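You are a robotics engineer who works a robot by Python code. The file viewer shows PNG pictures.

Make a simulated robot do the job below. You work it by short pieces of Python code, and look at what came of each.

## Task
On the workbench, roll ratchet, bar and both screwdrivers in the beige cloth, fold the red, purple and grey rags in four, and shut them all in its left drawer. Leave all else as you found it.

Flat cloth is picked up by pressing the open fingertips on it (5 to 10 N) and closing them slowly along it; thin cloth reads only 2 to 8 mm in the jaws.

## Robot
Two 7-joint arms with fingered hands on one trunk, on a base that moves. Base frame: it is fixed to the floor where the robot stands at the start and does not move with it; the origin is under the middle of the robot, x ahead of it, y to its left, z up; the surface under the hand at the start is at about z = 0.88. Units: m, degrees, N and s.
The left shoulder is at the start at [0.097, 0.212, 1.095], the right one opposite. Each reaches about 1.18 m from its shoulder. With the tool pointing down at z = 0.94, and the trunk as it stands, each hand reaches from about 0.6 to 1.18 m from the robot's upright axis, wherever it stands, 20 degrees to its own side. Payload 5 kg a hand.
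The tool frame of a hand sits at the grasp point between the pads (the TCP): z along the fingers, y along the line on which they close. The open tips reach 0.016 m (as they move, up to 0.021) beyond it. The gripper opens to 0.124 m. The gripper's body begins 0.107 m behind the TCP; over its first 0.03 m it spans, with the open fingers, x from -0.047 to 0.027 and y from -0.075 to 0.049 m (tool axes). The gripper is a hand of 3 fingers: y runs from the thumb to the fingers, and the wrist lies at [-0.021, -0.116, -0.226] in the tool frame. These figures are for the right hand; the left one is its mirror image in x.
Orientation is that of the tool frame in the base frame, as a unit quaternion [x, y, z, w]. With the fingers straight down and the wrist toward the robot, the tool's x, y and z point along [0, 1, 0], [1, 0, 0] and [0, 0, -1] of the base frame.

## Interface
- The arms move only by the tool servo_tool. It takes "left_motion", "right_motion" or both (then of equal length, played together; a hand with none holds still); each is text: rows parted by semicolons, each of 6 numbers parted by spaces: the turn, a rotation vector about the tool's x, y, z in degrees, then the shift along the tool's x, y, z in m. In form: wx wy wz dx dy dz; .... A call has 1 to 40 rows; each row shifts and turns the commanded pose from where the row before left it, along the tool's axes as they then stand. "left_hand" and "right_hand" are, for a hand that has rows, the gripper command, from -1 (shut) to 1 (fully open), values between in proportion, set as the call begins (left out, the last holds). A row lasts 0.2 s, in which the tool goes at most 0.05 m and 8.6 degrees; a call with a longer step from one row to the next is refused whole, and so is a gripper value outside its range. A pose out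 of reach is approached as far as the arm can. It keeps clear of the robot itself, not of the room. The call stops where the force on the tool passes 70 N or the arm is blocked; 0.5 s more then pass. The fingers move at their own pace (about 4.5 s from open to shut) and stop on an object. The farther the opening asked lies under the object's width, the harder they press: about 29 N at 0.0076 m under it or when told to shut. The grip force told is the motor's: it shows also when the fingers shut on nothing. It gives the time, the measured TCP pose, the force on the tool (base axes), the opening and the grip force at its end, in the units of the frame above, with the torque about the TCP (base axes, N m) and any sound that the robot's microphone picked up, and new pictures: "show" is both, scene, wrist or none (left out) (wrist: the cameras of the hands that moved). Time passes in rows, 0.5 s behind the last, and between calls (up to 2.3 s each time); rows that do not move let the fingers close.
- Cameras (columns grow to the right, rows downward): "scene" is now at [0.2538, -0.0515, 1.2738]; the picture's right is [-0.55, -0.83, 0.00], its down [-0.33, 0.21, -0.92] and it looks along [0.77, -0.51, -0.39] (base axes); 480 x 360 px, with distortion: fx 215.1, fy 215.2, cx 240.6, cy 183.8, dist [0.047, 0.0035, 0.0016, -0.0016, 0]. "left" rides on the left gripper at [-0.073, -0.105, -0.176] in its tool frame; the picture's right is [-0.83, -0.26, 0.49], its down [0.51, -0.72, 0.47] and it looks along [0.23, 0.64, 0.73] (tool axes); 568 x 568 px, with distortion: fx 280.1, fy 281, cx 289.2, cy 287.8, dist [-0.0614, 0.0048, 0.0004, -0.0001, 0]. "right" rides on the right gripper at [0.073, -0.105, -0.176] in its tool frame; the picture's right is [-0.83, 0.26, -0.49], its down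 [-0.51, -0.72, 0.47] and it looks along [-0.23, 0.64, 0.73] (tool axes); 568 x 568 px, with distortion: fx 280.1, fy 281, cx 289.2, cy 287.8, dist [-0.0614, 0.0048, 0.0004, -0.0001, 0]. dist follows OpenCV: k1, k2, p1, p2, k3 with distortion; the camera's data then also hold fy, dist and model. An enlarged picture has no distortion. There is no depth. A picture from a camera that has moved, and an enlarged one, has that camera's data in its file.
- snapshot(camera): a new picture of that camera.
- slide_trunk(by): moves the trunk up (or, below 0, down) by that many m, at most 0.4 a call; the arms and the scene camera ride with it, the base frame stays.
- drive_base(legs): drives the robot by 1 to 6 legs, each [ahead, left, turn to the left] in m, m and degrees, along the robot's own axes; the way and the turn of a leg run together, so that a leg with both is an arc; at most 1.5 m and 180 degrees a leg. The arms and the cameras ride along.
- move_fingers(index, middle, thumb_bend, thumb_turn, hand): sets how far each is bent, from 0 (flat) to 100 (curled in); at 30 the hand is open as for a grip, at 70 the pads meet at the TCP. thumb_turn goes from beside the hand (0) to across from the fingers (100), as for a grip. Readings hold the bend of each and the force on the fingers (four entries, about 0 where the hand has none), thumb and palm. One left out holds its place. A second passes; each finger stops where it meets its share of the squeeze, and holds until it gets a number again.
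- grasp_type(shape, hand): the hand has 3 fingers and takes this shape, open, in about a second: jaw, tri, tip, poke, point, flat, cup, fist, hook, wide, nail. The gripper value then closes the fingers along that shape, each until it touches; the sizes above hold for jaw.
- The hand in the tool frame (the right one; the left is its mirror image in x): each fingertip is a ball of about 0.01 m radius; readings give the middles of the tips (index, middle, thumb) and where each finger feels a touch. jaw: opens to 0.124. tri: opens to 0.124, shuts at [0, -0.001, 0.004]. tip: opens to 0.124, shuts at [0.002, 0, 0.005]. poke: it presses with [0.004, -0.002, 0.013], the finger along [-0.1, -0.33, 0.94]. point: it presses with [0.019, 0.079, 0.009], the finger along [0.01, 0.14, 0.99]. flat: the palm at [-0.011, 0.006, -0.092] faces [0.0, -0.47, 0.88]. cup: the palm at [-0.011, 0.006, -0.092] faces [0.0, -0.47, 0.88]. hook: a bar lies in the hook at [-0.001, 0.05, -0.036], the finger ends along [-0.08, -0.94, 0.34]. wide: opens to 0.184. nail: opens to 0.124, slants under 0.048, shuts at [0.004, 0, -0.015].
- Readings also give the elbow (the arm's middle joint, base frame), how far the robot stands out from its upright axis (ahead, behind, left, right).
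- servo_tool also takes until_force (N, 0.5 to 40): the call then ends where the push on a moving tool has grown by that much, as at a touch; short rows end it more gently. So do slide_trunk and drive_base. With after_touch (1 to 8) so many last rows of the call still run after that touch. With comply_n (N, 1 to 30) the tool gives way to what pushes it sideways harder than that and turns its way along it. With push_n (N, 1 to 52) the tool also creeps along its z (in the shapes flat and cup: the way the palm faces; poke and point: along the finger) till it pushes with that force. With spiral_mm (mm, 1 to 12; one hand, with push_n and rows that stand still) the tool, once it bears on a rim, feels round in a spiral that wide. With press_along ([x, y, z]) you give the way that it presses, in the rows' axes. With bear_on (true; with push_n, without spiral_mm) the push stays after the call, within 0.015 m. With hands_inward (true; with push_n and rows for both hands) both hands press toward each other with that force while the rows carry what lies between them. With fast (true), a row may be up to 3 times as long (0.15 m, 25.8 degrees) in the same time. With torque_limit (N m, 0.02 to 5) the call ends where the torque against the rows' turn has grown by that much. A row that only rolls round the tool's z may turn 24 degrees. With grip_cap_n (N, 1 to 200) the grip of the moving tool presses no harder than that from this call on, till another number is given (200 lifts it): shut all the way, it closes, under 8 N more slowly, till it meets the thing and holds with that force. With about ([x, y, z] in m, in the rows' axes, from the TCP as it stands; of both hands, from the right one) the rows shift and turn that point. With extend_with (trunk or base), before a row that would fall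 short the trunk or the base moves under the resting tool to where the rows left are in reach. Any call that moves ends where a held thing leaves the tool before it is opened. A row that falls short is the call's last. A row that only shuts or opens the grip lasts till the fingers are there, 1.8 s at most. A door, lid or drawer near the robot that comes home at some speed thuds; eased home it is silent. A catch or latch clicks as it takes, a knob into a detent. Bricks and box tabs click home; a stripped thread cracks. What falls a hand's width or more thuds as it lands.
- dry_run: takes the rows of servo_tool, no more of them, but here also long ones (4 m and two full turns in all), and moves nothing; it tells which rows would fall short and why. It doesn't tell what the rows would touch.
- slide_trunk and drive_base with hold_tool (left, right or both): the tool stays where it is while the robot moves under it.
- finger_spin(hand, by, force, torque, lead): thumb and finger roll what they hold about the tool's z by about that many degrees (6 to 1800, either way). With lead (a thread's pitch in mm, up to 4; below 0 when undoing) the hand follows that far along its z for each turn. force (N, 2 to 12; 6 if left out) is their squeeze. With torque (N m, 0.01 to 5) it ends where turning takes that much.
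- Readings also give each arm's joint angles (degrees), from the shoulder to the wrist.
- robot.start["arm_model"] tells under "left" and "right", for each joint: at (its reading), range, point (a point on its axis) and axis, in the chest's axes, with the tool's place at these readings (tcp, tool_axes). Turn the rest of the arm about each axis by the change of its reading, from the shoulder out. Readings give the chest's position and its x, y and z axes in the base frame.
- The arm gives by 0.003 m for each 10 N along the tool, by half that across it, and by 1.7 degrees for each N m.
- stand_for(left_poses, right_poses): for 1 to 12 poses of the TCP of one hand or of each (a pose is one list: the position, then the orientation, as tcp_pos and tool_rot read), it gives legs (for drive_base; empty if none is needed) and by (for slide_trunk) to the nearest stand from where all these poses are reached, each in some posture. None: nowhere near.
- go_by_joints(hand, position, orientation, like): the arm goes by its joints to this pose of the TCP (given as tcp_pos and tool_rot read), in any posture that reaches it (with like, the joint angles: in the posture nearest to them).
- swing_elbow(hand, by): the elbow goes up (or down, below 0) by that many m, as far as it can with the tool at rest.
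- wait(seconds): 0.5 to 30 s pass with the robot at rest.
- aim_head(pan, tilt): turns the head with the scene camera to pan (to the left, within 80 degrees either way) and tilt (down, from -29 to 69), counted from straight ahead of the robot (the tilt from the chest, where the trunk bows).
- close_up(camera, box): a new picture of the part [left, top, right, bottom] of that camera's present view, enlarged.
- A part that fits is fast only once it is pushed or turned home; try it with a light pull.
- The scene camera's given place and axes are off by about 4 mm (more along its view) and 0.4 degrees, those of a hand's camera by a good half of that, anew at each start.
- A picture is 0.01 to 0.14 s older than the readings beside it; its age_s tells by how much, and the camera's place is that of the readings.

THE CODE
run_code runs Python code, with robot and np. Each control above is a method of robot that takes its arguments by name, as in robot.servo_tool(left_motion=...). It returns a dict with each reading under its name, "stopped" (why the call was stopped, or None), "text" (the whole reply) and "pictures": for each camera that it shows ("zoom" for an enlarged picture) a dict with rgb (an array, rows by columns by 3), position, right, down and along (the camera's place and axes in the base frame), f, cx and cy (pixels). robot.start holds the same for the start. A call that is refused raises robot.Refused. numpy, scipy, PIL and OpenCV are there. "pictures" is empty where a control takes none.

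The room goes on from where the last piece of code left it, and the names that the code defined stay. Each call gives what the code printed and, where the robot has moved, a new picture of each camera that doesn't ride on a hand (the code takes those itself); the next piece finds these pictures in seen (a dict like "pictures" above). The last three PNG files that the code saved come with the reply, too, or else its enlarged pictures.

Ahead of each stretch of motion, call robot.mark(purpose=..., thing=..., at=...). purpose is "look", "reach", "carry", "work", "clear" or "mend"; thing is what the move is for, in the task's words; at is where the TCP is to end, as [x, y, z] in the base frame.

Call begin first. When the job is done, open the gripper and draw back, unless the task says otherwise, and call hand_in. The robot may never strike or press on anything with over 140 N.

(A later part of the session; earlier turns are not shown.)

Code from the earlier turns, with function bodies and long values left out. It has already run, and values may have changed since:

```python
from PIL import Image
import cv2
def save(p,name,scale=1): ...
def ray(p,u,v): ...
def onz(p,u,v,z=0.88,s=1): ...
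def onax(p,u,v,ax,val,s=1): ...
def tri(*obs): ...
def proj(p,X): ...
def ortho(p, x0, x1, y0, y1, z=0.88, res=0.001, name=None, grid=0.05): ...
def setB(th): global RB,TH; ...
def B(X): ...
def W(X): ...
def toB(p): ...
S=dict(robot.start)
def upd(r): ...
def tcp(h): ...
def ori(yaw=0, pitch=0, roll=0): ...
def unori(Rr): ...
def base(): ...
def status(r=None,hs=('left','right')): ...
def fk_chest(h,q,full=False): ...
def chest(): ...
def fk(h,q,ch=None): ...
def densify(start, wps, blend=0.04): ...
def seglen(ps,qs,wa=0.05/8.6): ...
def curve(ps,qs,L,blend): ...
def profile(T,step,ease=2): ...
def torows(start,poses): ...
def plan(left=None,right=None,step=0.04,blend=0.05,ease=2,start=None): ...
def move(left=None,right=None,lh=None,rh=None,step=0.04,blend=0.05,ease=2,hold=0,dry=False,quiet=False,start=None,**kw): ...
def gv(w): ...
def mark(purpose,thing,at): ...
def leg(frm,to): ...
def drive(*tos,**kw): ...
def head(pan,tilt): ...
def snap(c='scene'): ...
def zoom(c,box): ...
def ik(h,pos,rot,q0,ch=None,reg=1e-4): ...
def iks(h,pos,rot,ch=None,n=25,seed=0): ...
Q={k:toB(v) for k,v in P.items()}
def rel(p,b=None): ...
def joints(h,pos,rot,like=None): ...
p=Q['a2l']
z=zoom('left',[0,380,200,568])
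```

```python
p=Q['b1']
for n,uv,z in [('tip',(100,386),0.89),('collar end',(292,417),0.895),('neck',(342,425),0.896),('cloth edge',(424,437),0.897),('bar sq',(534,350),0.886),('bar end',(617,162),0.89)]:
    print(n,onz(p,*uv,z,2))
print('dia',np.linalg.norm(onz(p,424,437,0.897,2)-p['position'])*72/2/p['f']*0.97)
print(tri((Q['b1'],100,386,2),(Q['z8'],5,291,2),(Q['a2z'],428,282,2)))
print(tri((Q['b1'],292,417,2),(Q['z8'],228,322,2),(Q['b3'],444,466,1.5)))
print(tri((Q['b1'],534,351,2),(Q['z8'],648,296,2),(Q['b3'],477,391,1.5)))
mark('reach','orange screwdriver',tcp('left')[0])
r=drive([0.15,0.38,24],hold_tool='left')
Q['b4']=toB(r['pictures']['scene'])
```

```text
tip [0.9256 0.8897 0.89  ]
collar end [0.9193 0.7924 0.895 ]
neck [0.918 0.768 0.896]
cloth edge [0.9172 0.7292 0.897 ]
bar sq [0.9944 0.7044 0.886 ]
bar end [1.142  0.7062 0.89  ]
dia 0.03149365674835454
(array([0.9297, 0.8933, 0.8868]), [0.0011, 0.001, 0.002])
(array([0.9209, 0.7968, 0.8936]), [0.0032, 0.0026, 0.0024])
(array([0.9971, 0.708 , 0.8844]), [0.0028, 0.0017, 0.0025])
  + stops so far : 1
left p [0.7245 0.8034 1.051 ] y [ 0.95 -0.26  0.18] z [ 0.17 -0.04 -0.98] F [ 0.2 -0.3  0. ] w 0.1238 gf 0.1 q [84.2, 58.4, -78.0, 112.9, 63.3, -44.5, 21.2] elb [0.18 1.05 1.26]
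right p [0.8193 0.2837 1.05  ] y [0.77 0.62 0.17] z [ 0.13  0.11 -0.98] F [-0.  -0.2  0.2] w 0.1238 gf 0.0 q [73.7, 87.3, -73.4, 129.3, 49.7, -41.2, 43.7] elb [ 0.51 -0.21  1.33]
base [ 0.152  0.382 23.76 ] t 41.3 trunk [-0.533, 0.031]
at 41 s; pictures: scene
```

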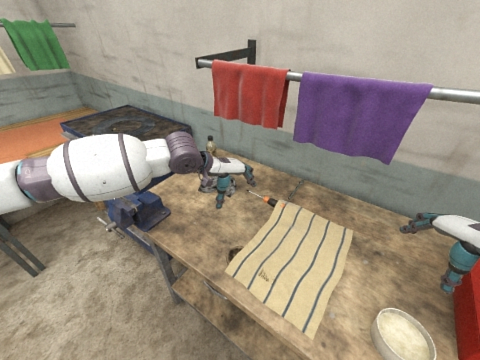

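```python
def status(r=None,hs=('left','right')):
    if r is not None and r.get('stopped'): print('STOPPED:',r['stopped'])
    if r is not None:
        for k in r:
            if k not in robot.start and k not in('text','pictures','stopped','stops so far') and 'allow a turn' not in k: print('  +',k,':',r[k])
    for h in hs:
        p,q=tcp(h); M=q.as_matrix()
        print(h,'p',p.round(4),'y',M[:,1].round(2),'z',M[:,2].round(2),'F',B(S[h+'_force']).round(1),'w',S[h+'_gripper_width'],'gf',S[h+'_finger_force'],'q',[round(x) for x in S[h+'_joint angles']],'elb',B(S[h+'_elbow']).round(2))
    print('base',base().round(3),'t',S['clock'],'trunk',S['trunk travel left (down, up)'][1])
def tips(h):
    p,q=tcp(h); return p+q.apply(np.array(S[h+'_fingertips']))
def draw(p,pts,name,s=1.5,col=(0,255,0),lines=None):
    im=cv2.resize(p['rgb'],None,fx=s,fy=s,interpolation=cv2.INTER_CUBIC)
    if pts is not None and len(pts):
        for u,v in (proj(p,pts)+.5)*s-.5:
            if abs(u)<5000 and abs(v)<5000: cv2.drawMarker(im,(int(round(u)),int(round(v))),col,cv2.MARKER_CROSS,10,1)
    for a,b in lines or []:
        uv=((proj(p,np.linspace(a,b,12))+.5)*s-.5).round().astype(np.int32);cv2.polylines(im,[uv],False,(255,0,255),1)
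    Image.fromarray(im).save(name)
mark('reach','orange screwdriver',[0.918,0.765,0.893])
move(left=[([0.86,0.775,0.985],ori(-3,8)),([0.915,0.765,0.945],ori(-3,5))],lh=gv(0.065),step=0.03)
Q['c0']=snap('left');draw(Q['c0'],np.r_[tips('left'),[[0.9193,0.7924,0.895],[0.9172,0.7292,0.897],[0.9256,0.8897,0.89]]],'left.png');print(tips('left'))
```

```text
left p [0.9147 0.7654 0.9444] y [ 0.99 -0.06  0.09] z [ 0.09 -0.01 -1.  ] F [ 0.3 -0.2  0.2] w 0.0648 gf 0.0 q [82, 32, -80, 82, 52, -48, 30] elb [0.37 0.95 1.2 ]
base [ 0.152  0.382 23.76 ] t 43.8 trunk 0.031
[[0.9565 0.7545 0.9426]
 [0.9579 0.7787 0.9433]
 [0.8713 0.768  0.9375]]
at 44 s; pictures: scene, left.png
```

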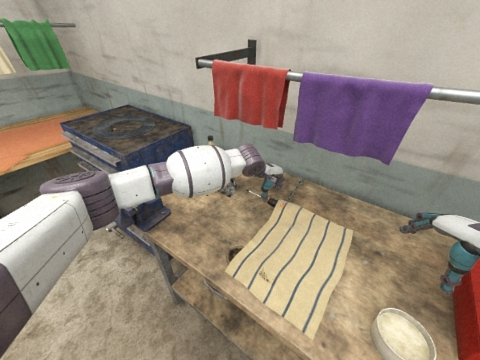

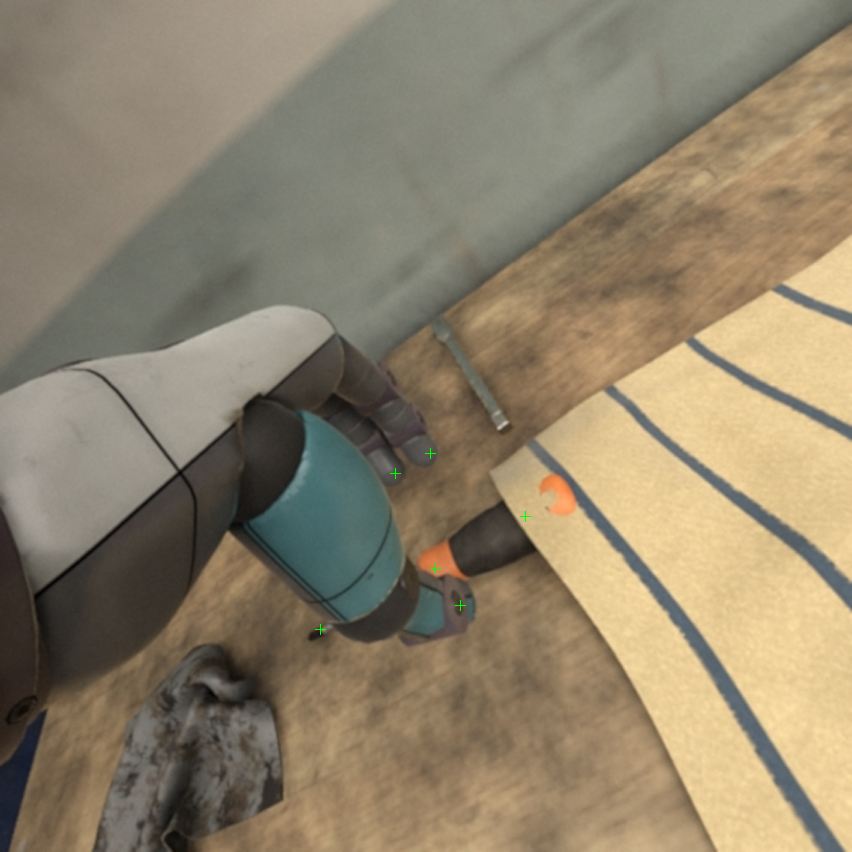

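```python
p=Q['c0']
print(onz(p,311,637,0.887,1.5),onz(p,460,557,0.895,1.5),onz(p,520,528,0.896,1.5))
print(tri((p,504,425,1.5),(Q['b1'],534,351,2)),tri((p,440,324,1.5),(Q['b1'],617,160,2)))
move(left=[([0.918,0.769,0.925],ori(-3,2)),([0.918,0.769,0.893],ori(-3,2))],step=0.012,until_force=3)
print(tips('left'),S['left_finger forces'])
```

```text
[0.9255 0.9006 0.887 ] [0.917  0.7752 0.895 ] [0.913  0.7348 0.896 ]
(array([1.0183, 0.7147, 0.8619]), [0.0009, 0.0009]) (array([1.1688, 0.7158, 0.8741]), [0.0028, 0.0028])
STOPPED: stopped in row 7 (left hand): the force on the tool changed by as much as was asked; the commanded pose now lies on the row's line, as far along as the tool got
  + left_touch : [None, None, [-0.0054, -0.0495, 0.0155]]
  + stopped in row 7 (left hand) : the force on the tool changed by as much as was asked; the commanded pose now lies on the row's line, as far along as the tool got
left p [0.9184 0.7696 0.9   ] y [ 1.   -0.05  0.04] z [ 0.04 -0.   -1.  ] F [ 0.2 -0.3  0.8] w 0.0648 gf 0.0 q [81, 29, -81, 76, 54, -47, 28] elb [0.38 0.94 1.19]
base [ 0.152  0.382 23.76 ] t 46.6 trunk 0.03
[[0.9601 0.759  0.8959]
 [0.9614 0.7832 0.8967]
 [0.8746 0.7718 0.8954]] [0.0, 0.0, 0.0, 0.0, 0.7, 0.1]
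at 47 s; pictures: scene
```

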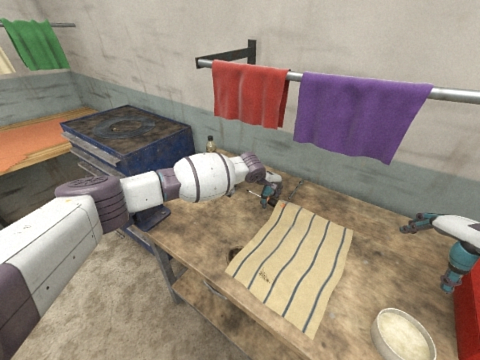

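```python
def grip(left=None,right=None,n=1,**kw):
    a={}
    if left is not None: a['left_motion']='; '.join(['0 0 0 0 0 0']*n);a['left_hand']=left
    if right is not None: a['right_motion']='; '.join(['0 0 0 0 0 0']*n);a['right_hand']=right
    r=upd(robot.servo_tool(**a,**kw));status(r,[h for h,x in(('left',left),('right',right)) if x is not None]);return r
def rel_(h,d): return tcp(h)[0]+np.array(d)
move(left=[(rel_('left',[-0.001,0,0.002]),None)],lh=-1,hold=6,grip_cap_n=25)
print(tips('left'),S['left_finger forces'])
Q['c1']=snap('left');draw(Q['c1'],tips('left'),'left.png')
```

```text
+ left_mean force : [0.04, -0.23, 0.28]
  + left_touch : [[-0.009, 0.0102, 0.0052], [0.0157, 0.0095, 0.0053], [-0.0015, -0.0167, 0.0028]]
  + right_mean force : [0.06, -0.31, 0.14]
left p [0.9175 0.7687 0.9019] y [ 1.   -0.05  0.04] z [ 0.04 -0.   -1.  ] F [-0.  -0.2  0.8] w 0.0187 gf 24.8 q [81, 29, -81, 77, 54, -47, 28] elb [0.38 0.94 1.19]
base [ 0.152  0.382 23.76 ] t 48.5 trunk 0.03
[[0.9344 0.7602 0.8966]
 [0.9353 0.7833 0.8977]
 [0.8918 0.7698 0.8969]] [5.7, 1.7, 0.0, 0.0, 7.4, 0.0]
at 49 s; pictures: scene, left.png
```

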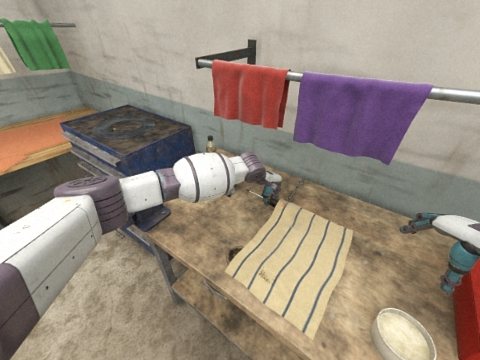

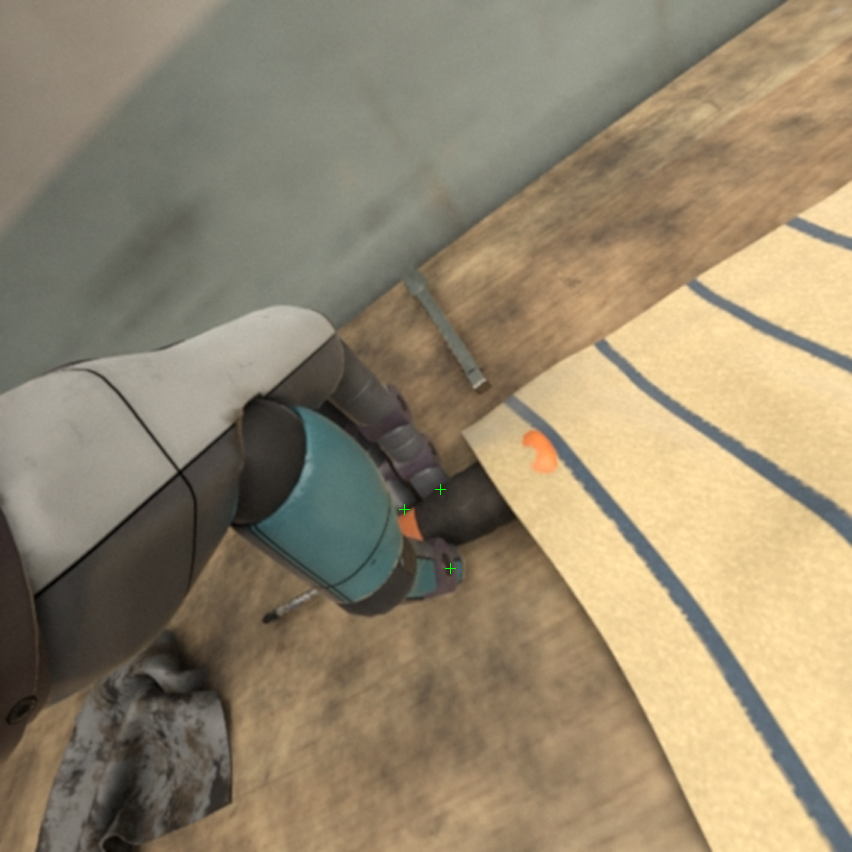

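```python
L=[([0.918,0.815,0.912],None),([0.90,0.86,0.965],None),([0.76,1.11,1.07],ori(5,5))]
Rr=[([0.81,0.33,1.04],ori(28,8)),([0.79,0.42,1.02],ori(20,6)),([0.762,0.703,0.925],ori(0,1.5))]
move(left=L,right=Rr,dry=True)
mark('carry','orange screwdriver',L[-1][0])
move(left=L,right=Rr,step=0.03)
Q['c2']=snap('right');draw(Q['c2'],tips('right'),'right.png')
Q['c3']=snap('left');draw(Q['c3'],tips('left'),'left.png')
```

```text
14 rows: every row is in reach
left fingertips at the last pose, as now bent (base frame): [[1.032, 0.873, 1.066], [1.036, 0.896, 1.068], [0.993, 0.888, 1.065]]
right fingertips at the last pose, as now bent (base frame): [[0.986, 0.48, 0.923], [0.981, 0.455, 0.922], [0.845, 0.507, 0.921]]
  + left_touch : [[-0.0086, 0.011, 0.0064], [0.017, 0.0099, 0.0056], [0.0003, -0.0157, 0.003]]
left p [0.7609 1.1103 1.0715] y [0.99 0.08 0.08] z [ 0.08  0.   -1.  ] F [ 0.2 -0.3 -1. ] w 0.0173 gf 25.4 q [87, 58, -73, 79, 80, -50, 1] elb [0.19 1.05 1.28]
right p [0.7624 0.7037 0.9258] y [ 1.   -0.    0.03] z [ 0.03 -0.   -1.  ] F [0.  0.  0.1] w 0.1238 gf 0.1 q [74, 20, -78, 101, 24, -101, 95] elb [0.69 0.24 1.12]
base [ 0.152  0.382 23.76 ] t 53.1 trunk 0.03
at 53 s; pictures: scene, right.png, left.png
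```

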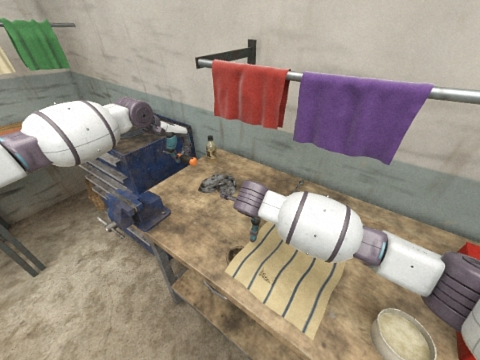

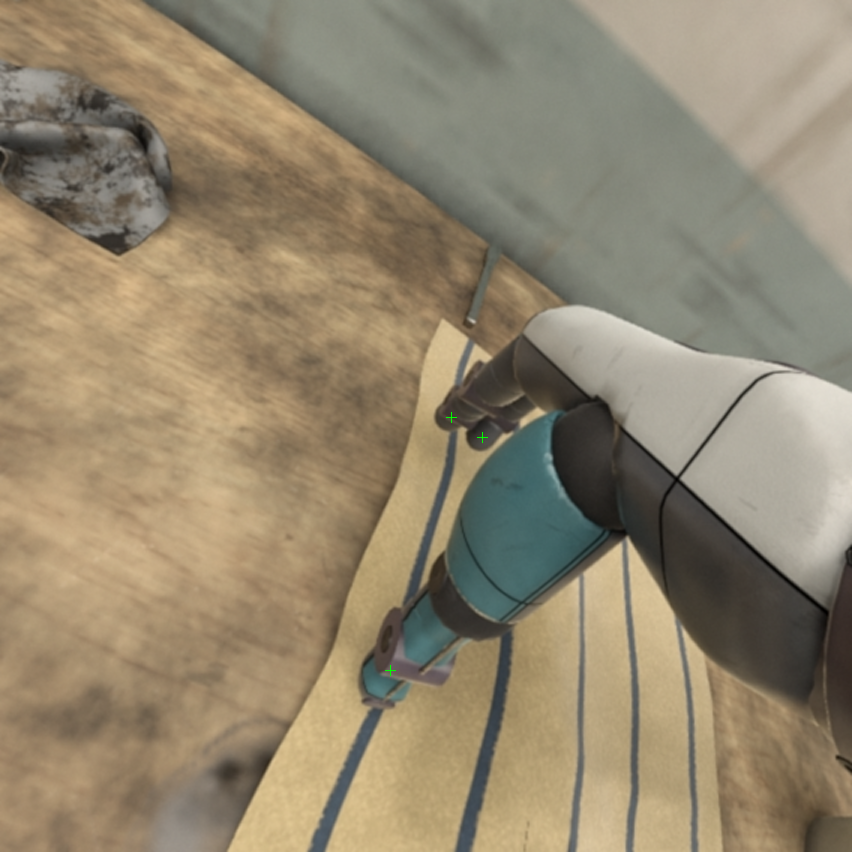

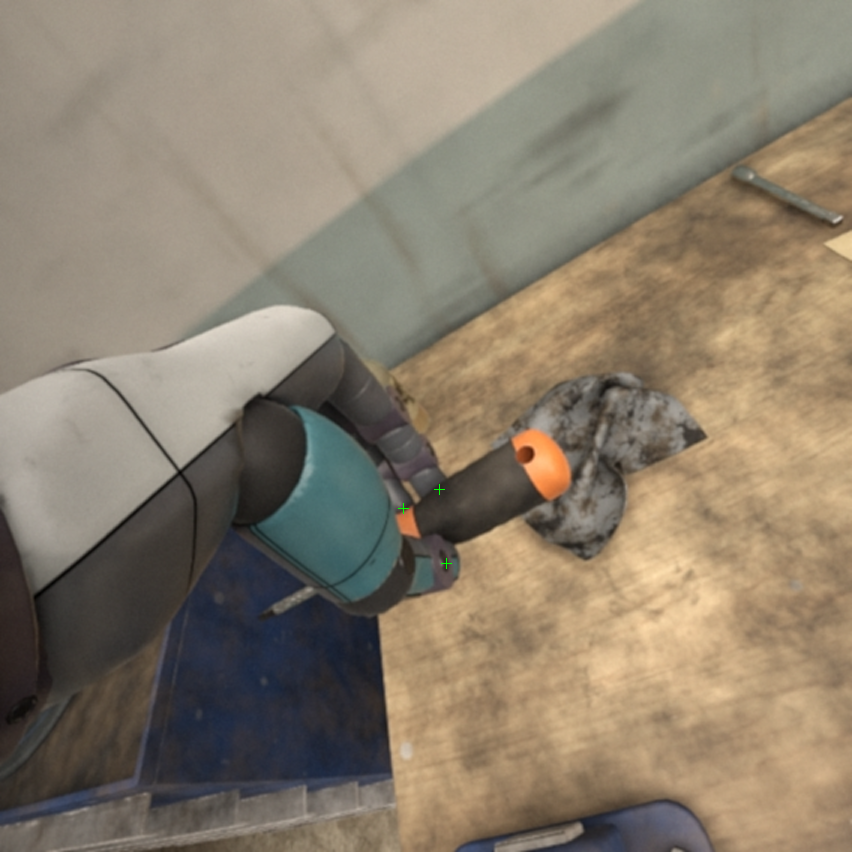

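```python
move(right=[([0.762,0.703,0.90],None),([0.757,0.91,0.90],None)],dry=True)
mark('reach','beige cloth',[0.762,0.703,0.90])
move(right=[([0.762,0.703,0.893],None)],step=0.008,until_force=2.5)
print(tips('right'),S['right_finger forces'])
```

```text
8 rows: every row is in reach
right fingertips at the last pose, as now bent (base frame): [[1.032, 0.681, 0.898], [1.027, 0.657, 0.897], [0.891, 0.709, 0.896]]
STOPPED: stopped in row 7 (right hand): the force on the tool changed by as much as was asked; the commanded pose now lies on the row's line, as far along as the tool got
  + left_touch : [[-0.01, 0.0108, 0.0061], [0.0168, 0.0112, 0.005], [-0.0007, -0.0168, 0.0032]]
  + stopped in row 7 (right hand) : the force on the tool changed by as much as was asked; the commanded pose now lies on the row's line, as far along as the tool got
right p [0.7622 0.7034 0.8972] y [ 1.   -0.    0.03] z [ 0.03  0.   -1.  ] F [-0.1  0.1  1.6] w 0.1238 gf 0.1 q [72, 20, -79, 99, 22, -98, 95] elb [0.68 0.24 1.11]
base [ 0.152  0.382 23.76 ] t 55.3 trunk 0.031
[[0.8333 0.712  0.895 ]
 [0.8342 0.6877 0.8936]
 [0.6897 0.7037 0.8935]] [0.0, 0.0, 0.0, 0.0, 0.1, 0.1]
at 55 s; pictures: scene
```

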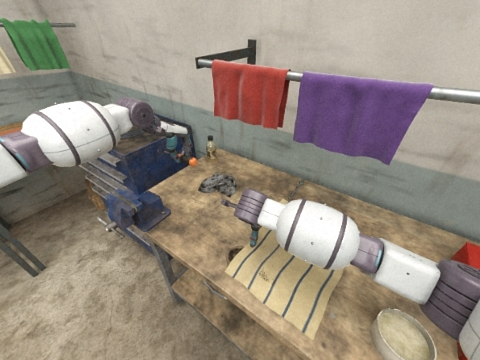

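```python
mark('work','beige cloth',[0.757,0.905,0.897])
move(right=[(rel_('right',[-0.002,0.07,-0.001]),None)],step=0.012,push_n=5)
print(S['right_wrist_torque'],S['right_finger forces'])
Q['c4']=snap('right');draw(Q['c4'],tips('right'),'right.png')
Q['c5']=zoom('scene',[190,170,370,340]);save(Q['c5'],'z1.png',1.7)
```

```text
+ left_touch : [[-0.0103, 0.0107, 0.0066], [0.0165, 0.0099, 0.0046], [-0.0017, -0.0175, 0.0023]]
right p [0.7602 0.7731 0.8967] y [ 1.   -0.    0.02] z [ 0.02 -0.   -1.  ] F [-0.8 -1.6  5.1] w 0.1138 gf 0.0 q [72, 12, -78, 89, 21, -98, 94] elb [0.66 0.31 1.11]
base [ 0.152  0.382 23.76 ] t 57.2 trunk 0.031
[-0.02, -0.03, 0.02] [0.0, 0.1, 0.0, 0.1, 0.0, 0.0]
at 58 s; pictures: scene, right.png, z1.png
```

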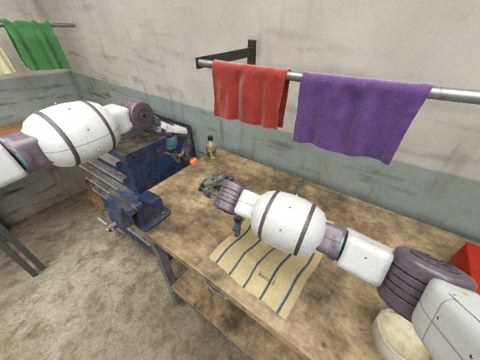

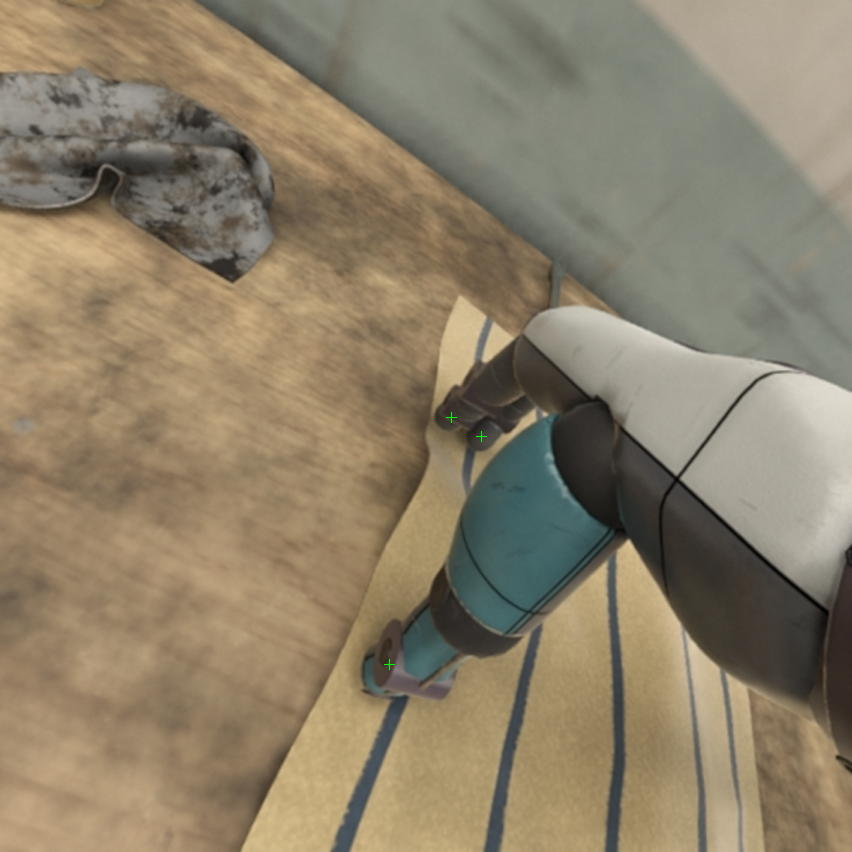

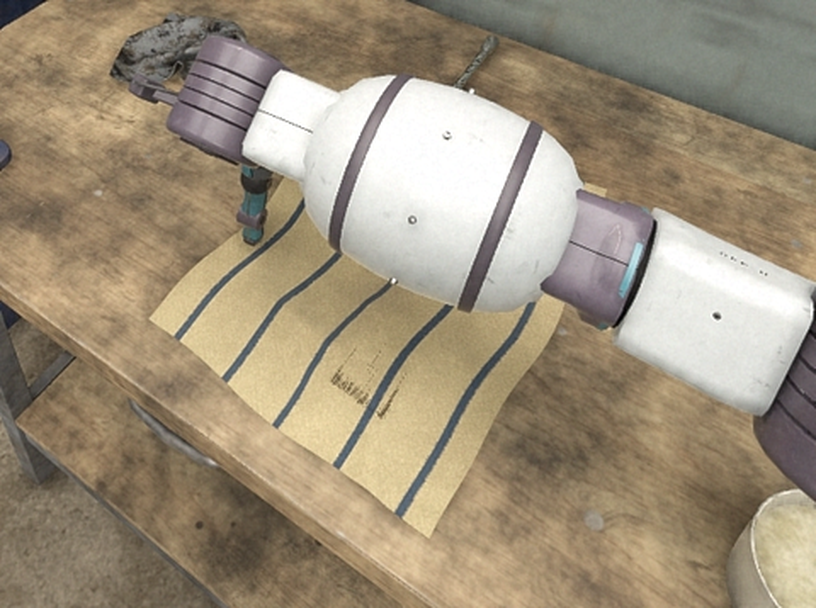

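```python
print('bristles now',onz(Q['c5'],335,375,0.887,1.7),'before',onz(Q['b2'],357,472,0.887,2))
print('corners',onz(Q['c5'],149,318,0.882,1.7),onz(Q['c5'],431,537,0.882,1.7))
move(right=[([0.757,0.913,0.8965],None)],step=0.015,push_n=5)
Q['c6']=snap('right');draw(Q['c6'],tips('right'),'right.png')
Q['c7']=zoom('scene',[150,160,330,330]);save(Q['c7'],'z1.png',1.7)
```

```text
bristles now [0.6172 0.6279 0.887 ] before [0.6128 0.6262 0.887 ]
corners [0.5666 0.7987 0.882 ] [0.5525 0.5033 0.882 ]
  + left_touch : [[-0.0097, 0.0104, 0.0064], [0.0158, 0.01, 0.0048], [-0.0004, -0.0168, 0.0029]]
right p [0.7565 0.9131 0.897 ] y [ 1.   -0.    0.02] z [ 0.02  0.   -1.  ] F [ 0.4 -1.5  4.5] w 0.1141 gf 0.0 q [75, -6, -76, 64, 19, -91, 90] elb [0.61 0.45 1.13]
base [ 0.152  0.382 23.76 ] t 62.7 trunk 0.031
at 63 s; pictures: scene, right.png, z1.png
```

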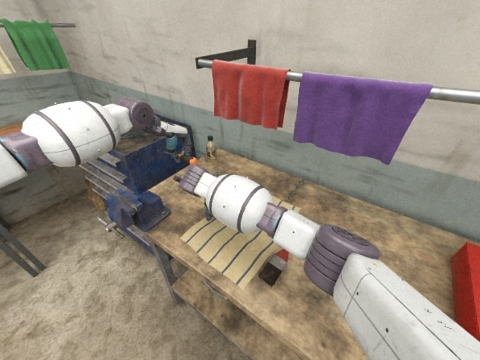

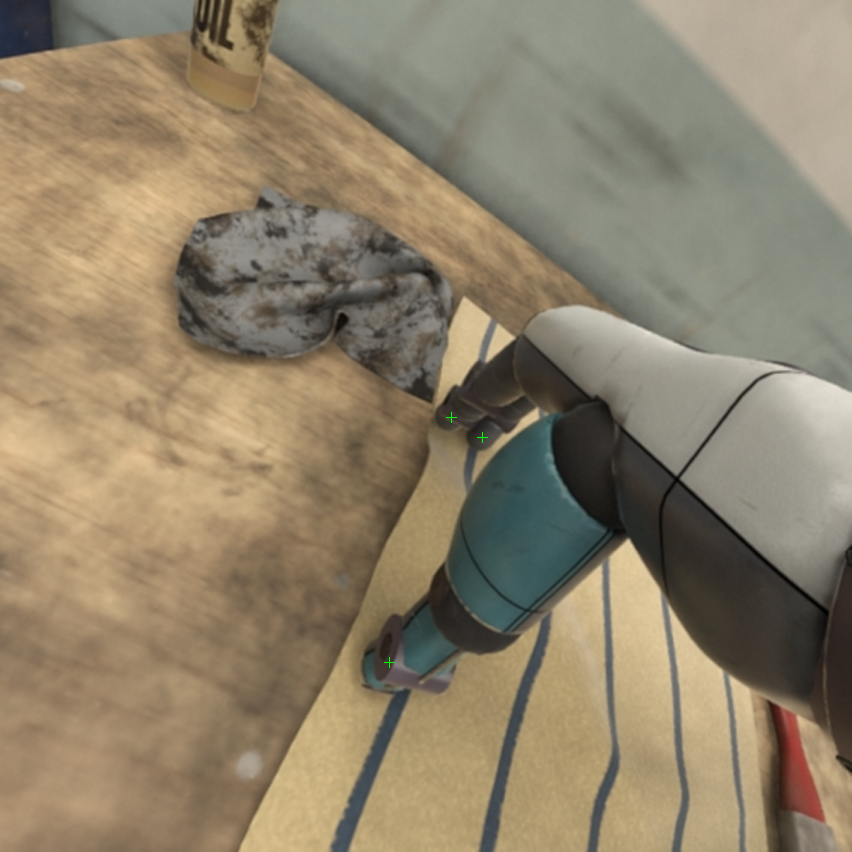

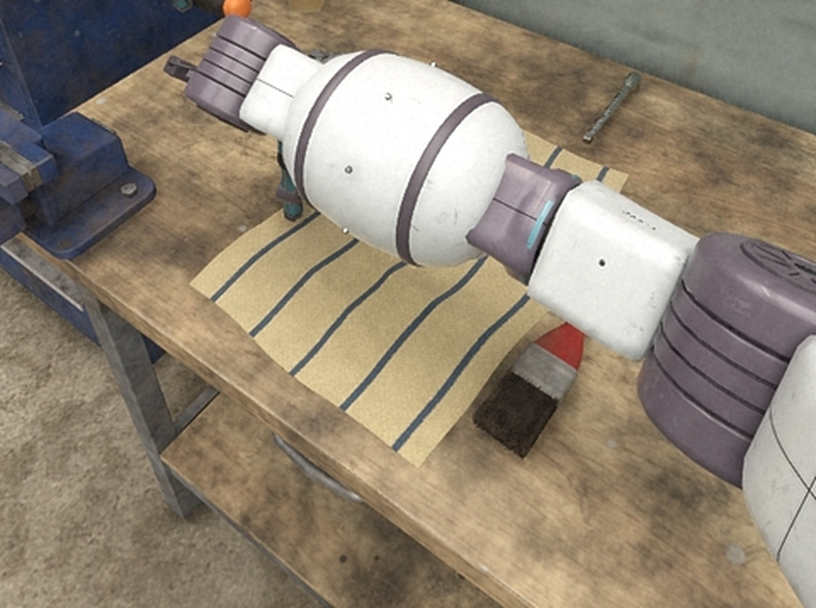

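```python
Rr=[([0.757,0.905,0.94],None),([0.74,0.66,1.0],ori(25,5)),([0.72,0.42,1.04],ori(45,5)),([0.73,0.33,1.05],ori(50,5))]
L=[([0.76,1.10,1.07],None),([0.745,1.02,1.04],ori(2,4)),([0.72,0.80,0.96],ori(0,2)),([0.715,0.762,0.918],ori(0,2))]
mark('carry','orange screwdriver',[0.715,0.762,0.904])
move(left=L,right=Rr,step=0.035)
Q['d0']=toB(robot.snapshot(camera='scene')['pictures']['scene'])
Q['d1']=zoom('scene',[150,160,330,330]);save(Q['d1'],'z1.png',1.7)
ortho(Q['d1'],0.48,1.2,0.5,1.15,res=0.0008,name='o1.png',grid=0.05)
Q['d2']=snap('left');draw(Q['d2'],tips('left'),'left.png')
```

```text
+ left_touch : [[-0.0106, 0.0109, 0.0059], [0.0159, 0.0105, 0.0051], [-0.0012, -0.0177, 0.0027]]
left p [0.7152 0.762  0.9168] y [ 1.   -0.    0.04] z [ 0.04  0.   -1.  ] F [ 0.1 -0.3 -1.3] w 0.0169 gf 25.1 q [74, 50, -79, 112, 40, -56, 46] elb [0.22 1.02 1.19]
right p [0.7305 0.3297 1.0469] y [0.64 0.76 0.09] z [ 0.06  0.06 -1.  ] F [ 0.2 -0.3  0. ] w 0.1181 gf 0.0 q [79, 85, -78, 137, 54, -46, 38] elb [ 0.52 -0.2   1.32]
base [ 0.152  0.382 23.76 ] t 67.9 trunk 0.031
at 68 s; pictures: scene, z1.png, o1.png, left.png
```

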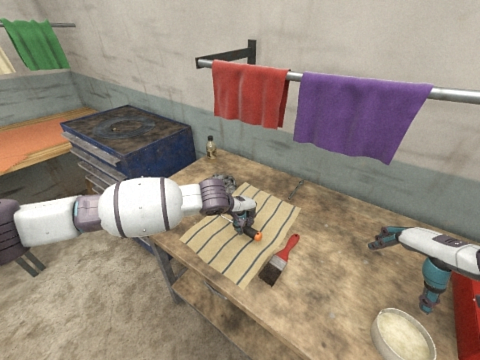

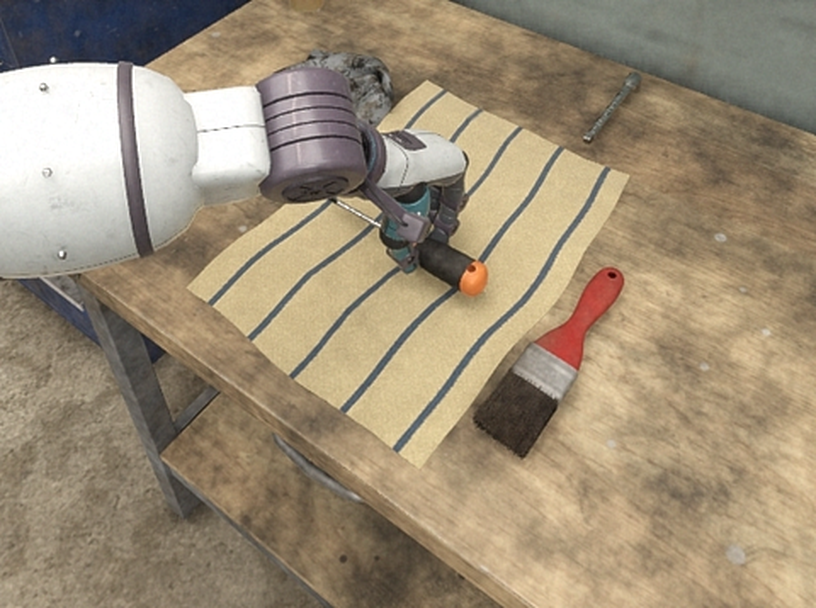

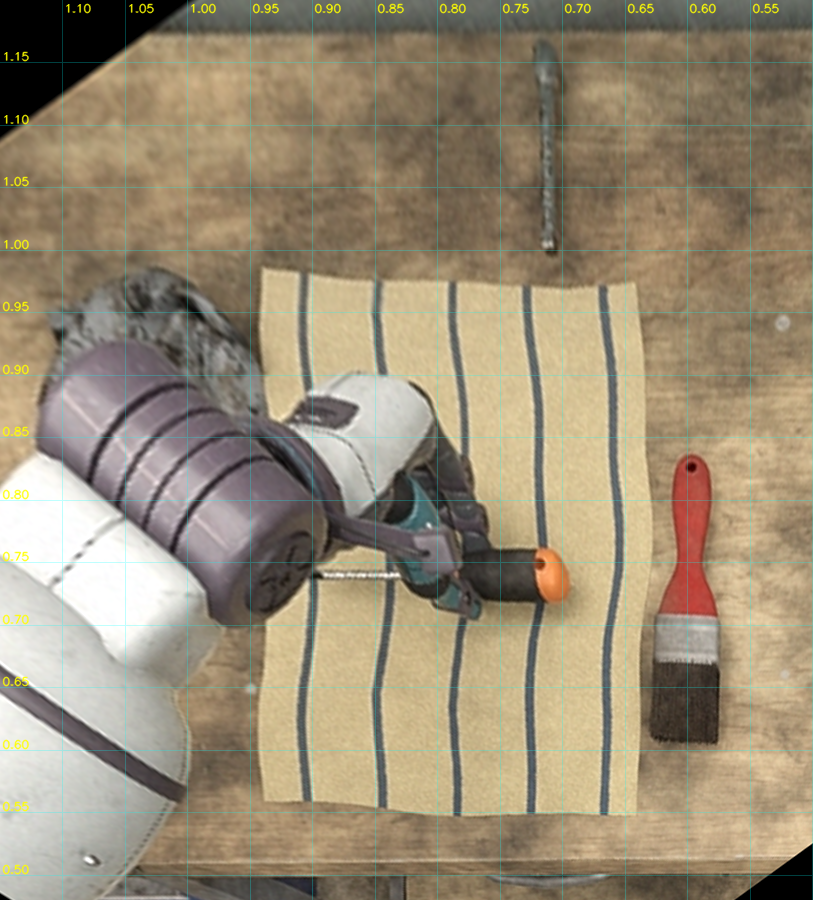

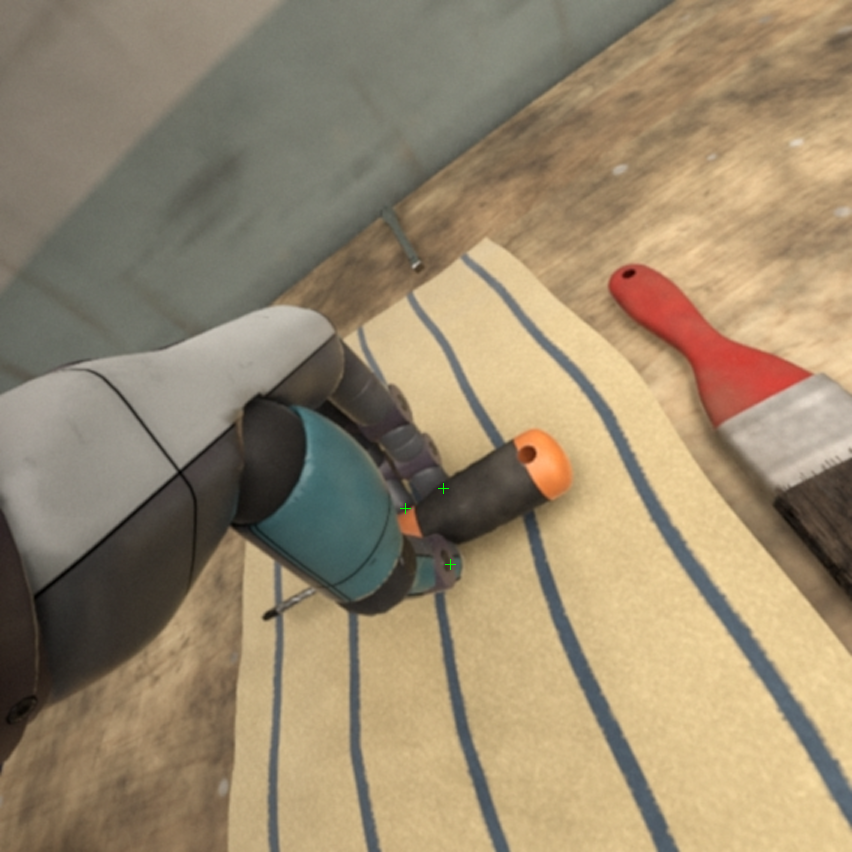

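```python
move(left=[([0.715,0.764,0.899],None)],step=0.006,until_force=1.5)
mark('clear','orange screwdriver',rel([0.60,0.24,1.05]))
grip(left=gv(0.052))
print(rel([0.60,0.24,1.05]))
move(left=[([0.715,0.764,0.95],None),(rel([0.60,0.24,1.05]),ori(-25,3))],step=0.035)
Q['d3']=zoom('scene',[170,170,320,300]);save(Q['d3'],'z1.png',1.7)
```

```text
STOPPED: stopped in row 4 (left hand): the force on the tool changed by as much as was asked; the commanded pose now lies on the row's line, as far along as the tool got
  + left_touch : [[-0.0107, 0.0106, 0.0062], [0.0162, 0.0099, 0.0046], [-0.0002, -0.0167, 0.0029]]
  + stopped in row 4 (left hand) : the force on the tool changed by as much as was asked; the commanded pose now lies on the row's line, as far along as the tool got
left p [0.7152 0.7641 0.9016] y [ 1.   -0.    0.04] z [ 0.04 -0.   -1.  ] F [ 0.6 -0.3  0.9] w 0.0173 gf 24.9 q [73, 50, -80, 111, 39, -54, 47] elb [0.22 1.02 1.18]
base [ 0.152  0.382 23.76 ] t 69.5 trunk 0.031
  + left_mean force : [0.21, -0.31, 0.07]
  + right_mean force : [0.07, -0.07, 0.28]
left p [0.7152 0.7643 0.9014] y [ 1.   -0.    0.04] z [ 0.04  0.   -1.  ] F [ 0.2 -0.3 -0.2] w 0.0518 gf 0.0 q [73, 50, -80, 111, 39, -54, 47] elb [0.22 1.02 1.18]
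base [ 0.152  0.382 23.76 ] t 70.7 trunk 0.031
[0.604  0.8436 1.05  ]
left p [0.6034 0.8433 1.0503] y [ 0.91 -0.42  0.05] z [ 0.04 -0.02 -1.  ] F [ 0.2 -0.5 -0.2] w 0.0522 gf 0.1 q [83, 71, -77, 119, 82, -48, -1] elb [0.08 1.06 1.29]
base [ 0.152  0.382 23.76 ] t 73.0 trunk 0.031
at 73 s; pictures: scene, z1.png
```

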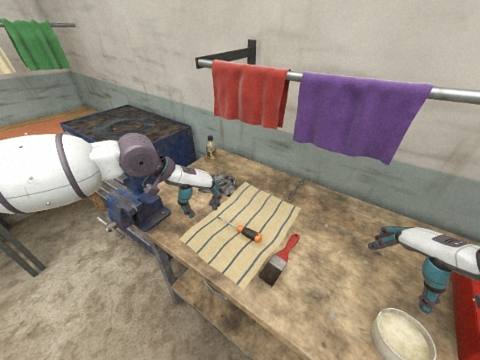

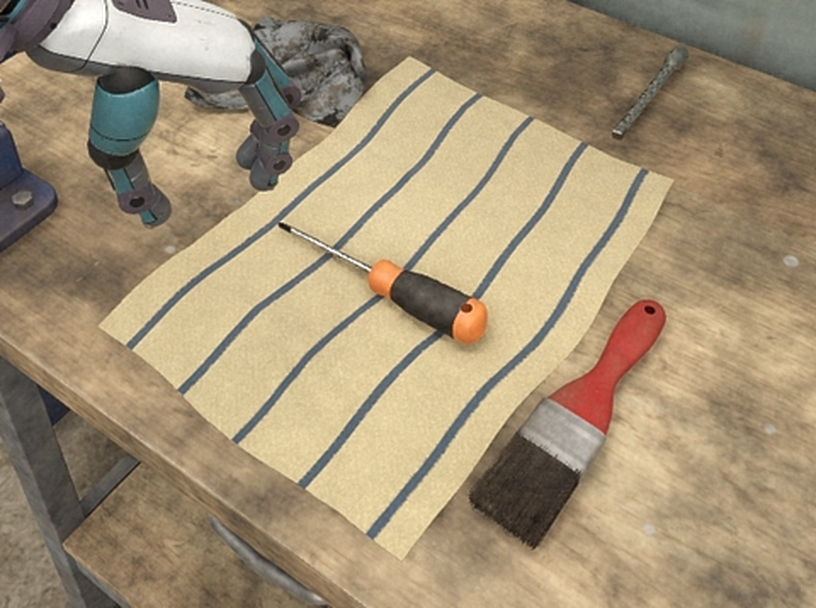

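```python
mark('reach','ratchet and yellow screwdriver',[0.59,0.04,1.05])
r=drive([0.02,0.05,6],[-0.01,-0.20,0])
Q['e0']=head(-3,38);save(Q['e0'],'e0.png',2)
ortho(Q['e0'],0.48,1.2,-0.7,0.25,res=0.001,name='o1.png',grid=0.05);
```

```text
STOPPED: stopped in leg 2: the robot was blocked (base on something outside, behind, 0.08 m up); the commanded pose is now the measured one
  + stopped in leg 2 : the robot was blocked (base on something outside, behind, 0.08 m up); the commanded pose is now the measured one
left p [0.5946 0.1292 1.051 ] y [ 0.68 -0.73  0.05] z [ 0.03 -0.04 -1.  ] F [ 0.3 -0.2 -0.2] w 0.0522 gf 0.1 q [83, 71, -77, 119, 82, -48, -1] elb [0.19 0.53 1.29]
right p [ 0.5189 -0.3946  1.0465] y [0.88 0.47 0.09] z [ 0.08  0.04 -1.  ] F [-0.1 -0.5  0.2] w 0.1181 gf 0.1 q [79, 85, -78, 137, 54, -46, 38] elb [ 0.13 -0.81  1.33]
base [ 0.006 -0.125  1.86 ] t 83.8 trunk 0.03
at 85 s; pictures: scene, e0.png, o1.png
```

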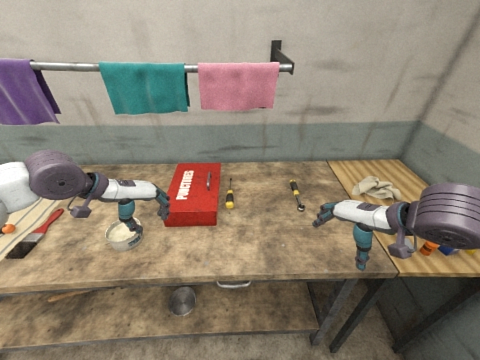

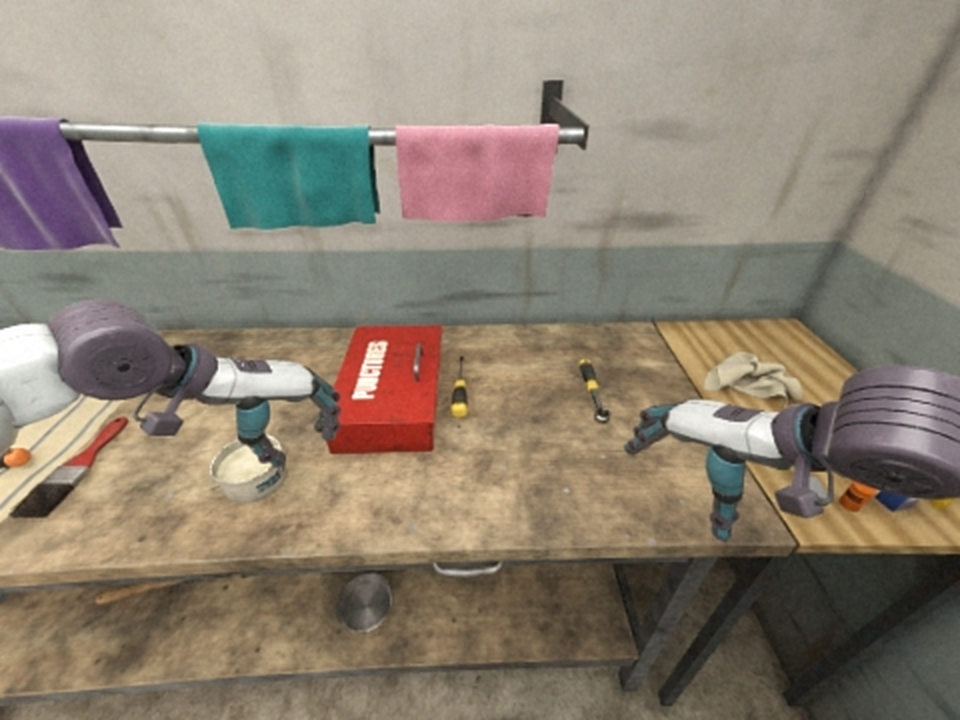

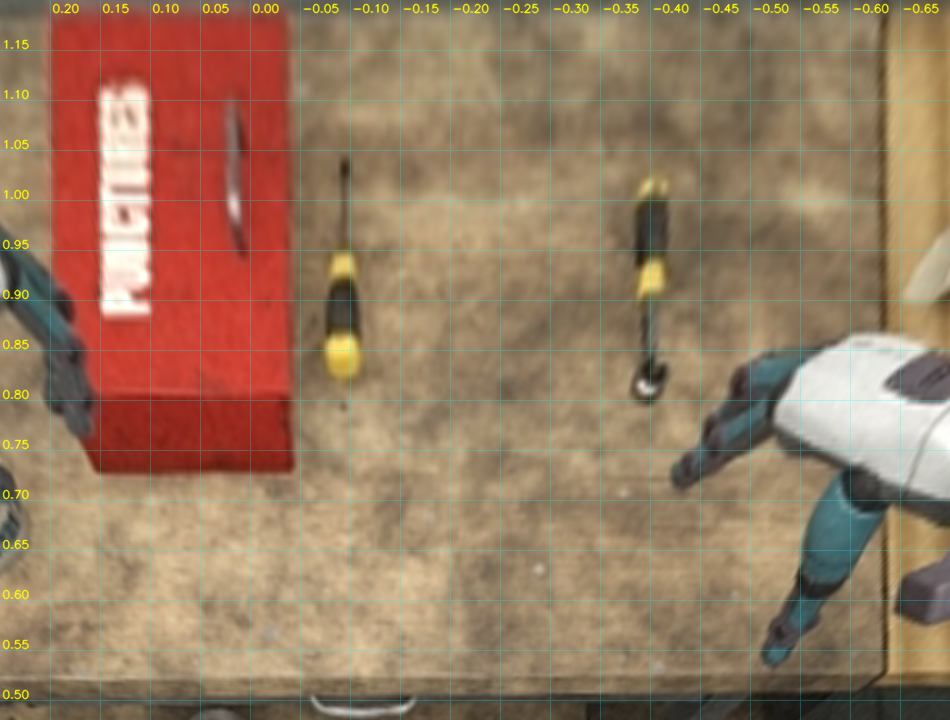

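```python
Q['e1']=zoom('scene',[205,160,325,230]);save(Q['e1'],'z1.png',2)
mark('look','floor behind the robot',tcp('right')[0])
Q['e2']=head(-80,58);save(Q['e2'],'e2.png',2)
ortho(Q['e2'],-1.3,0.9,-1.4,0.3,z=0,res=0.0025,name='o1.png',grid=0.2);
```

```text
at 87 s; pictures: scene, z1.png, e2.png, o1.png
```

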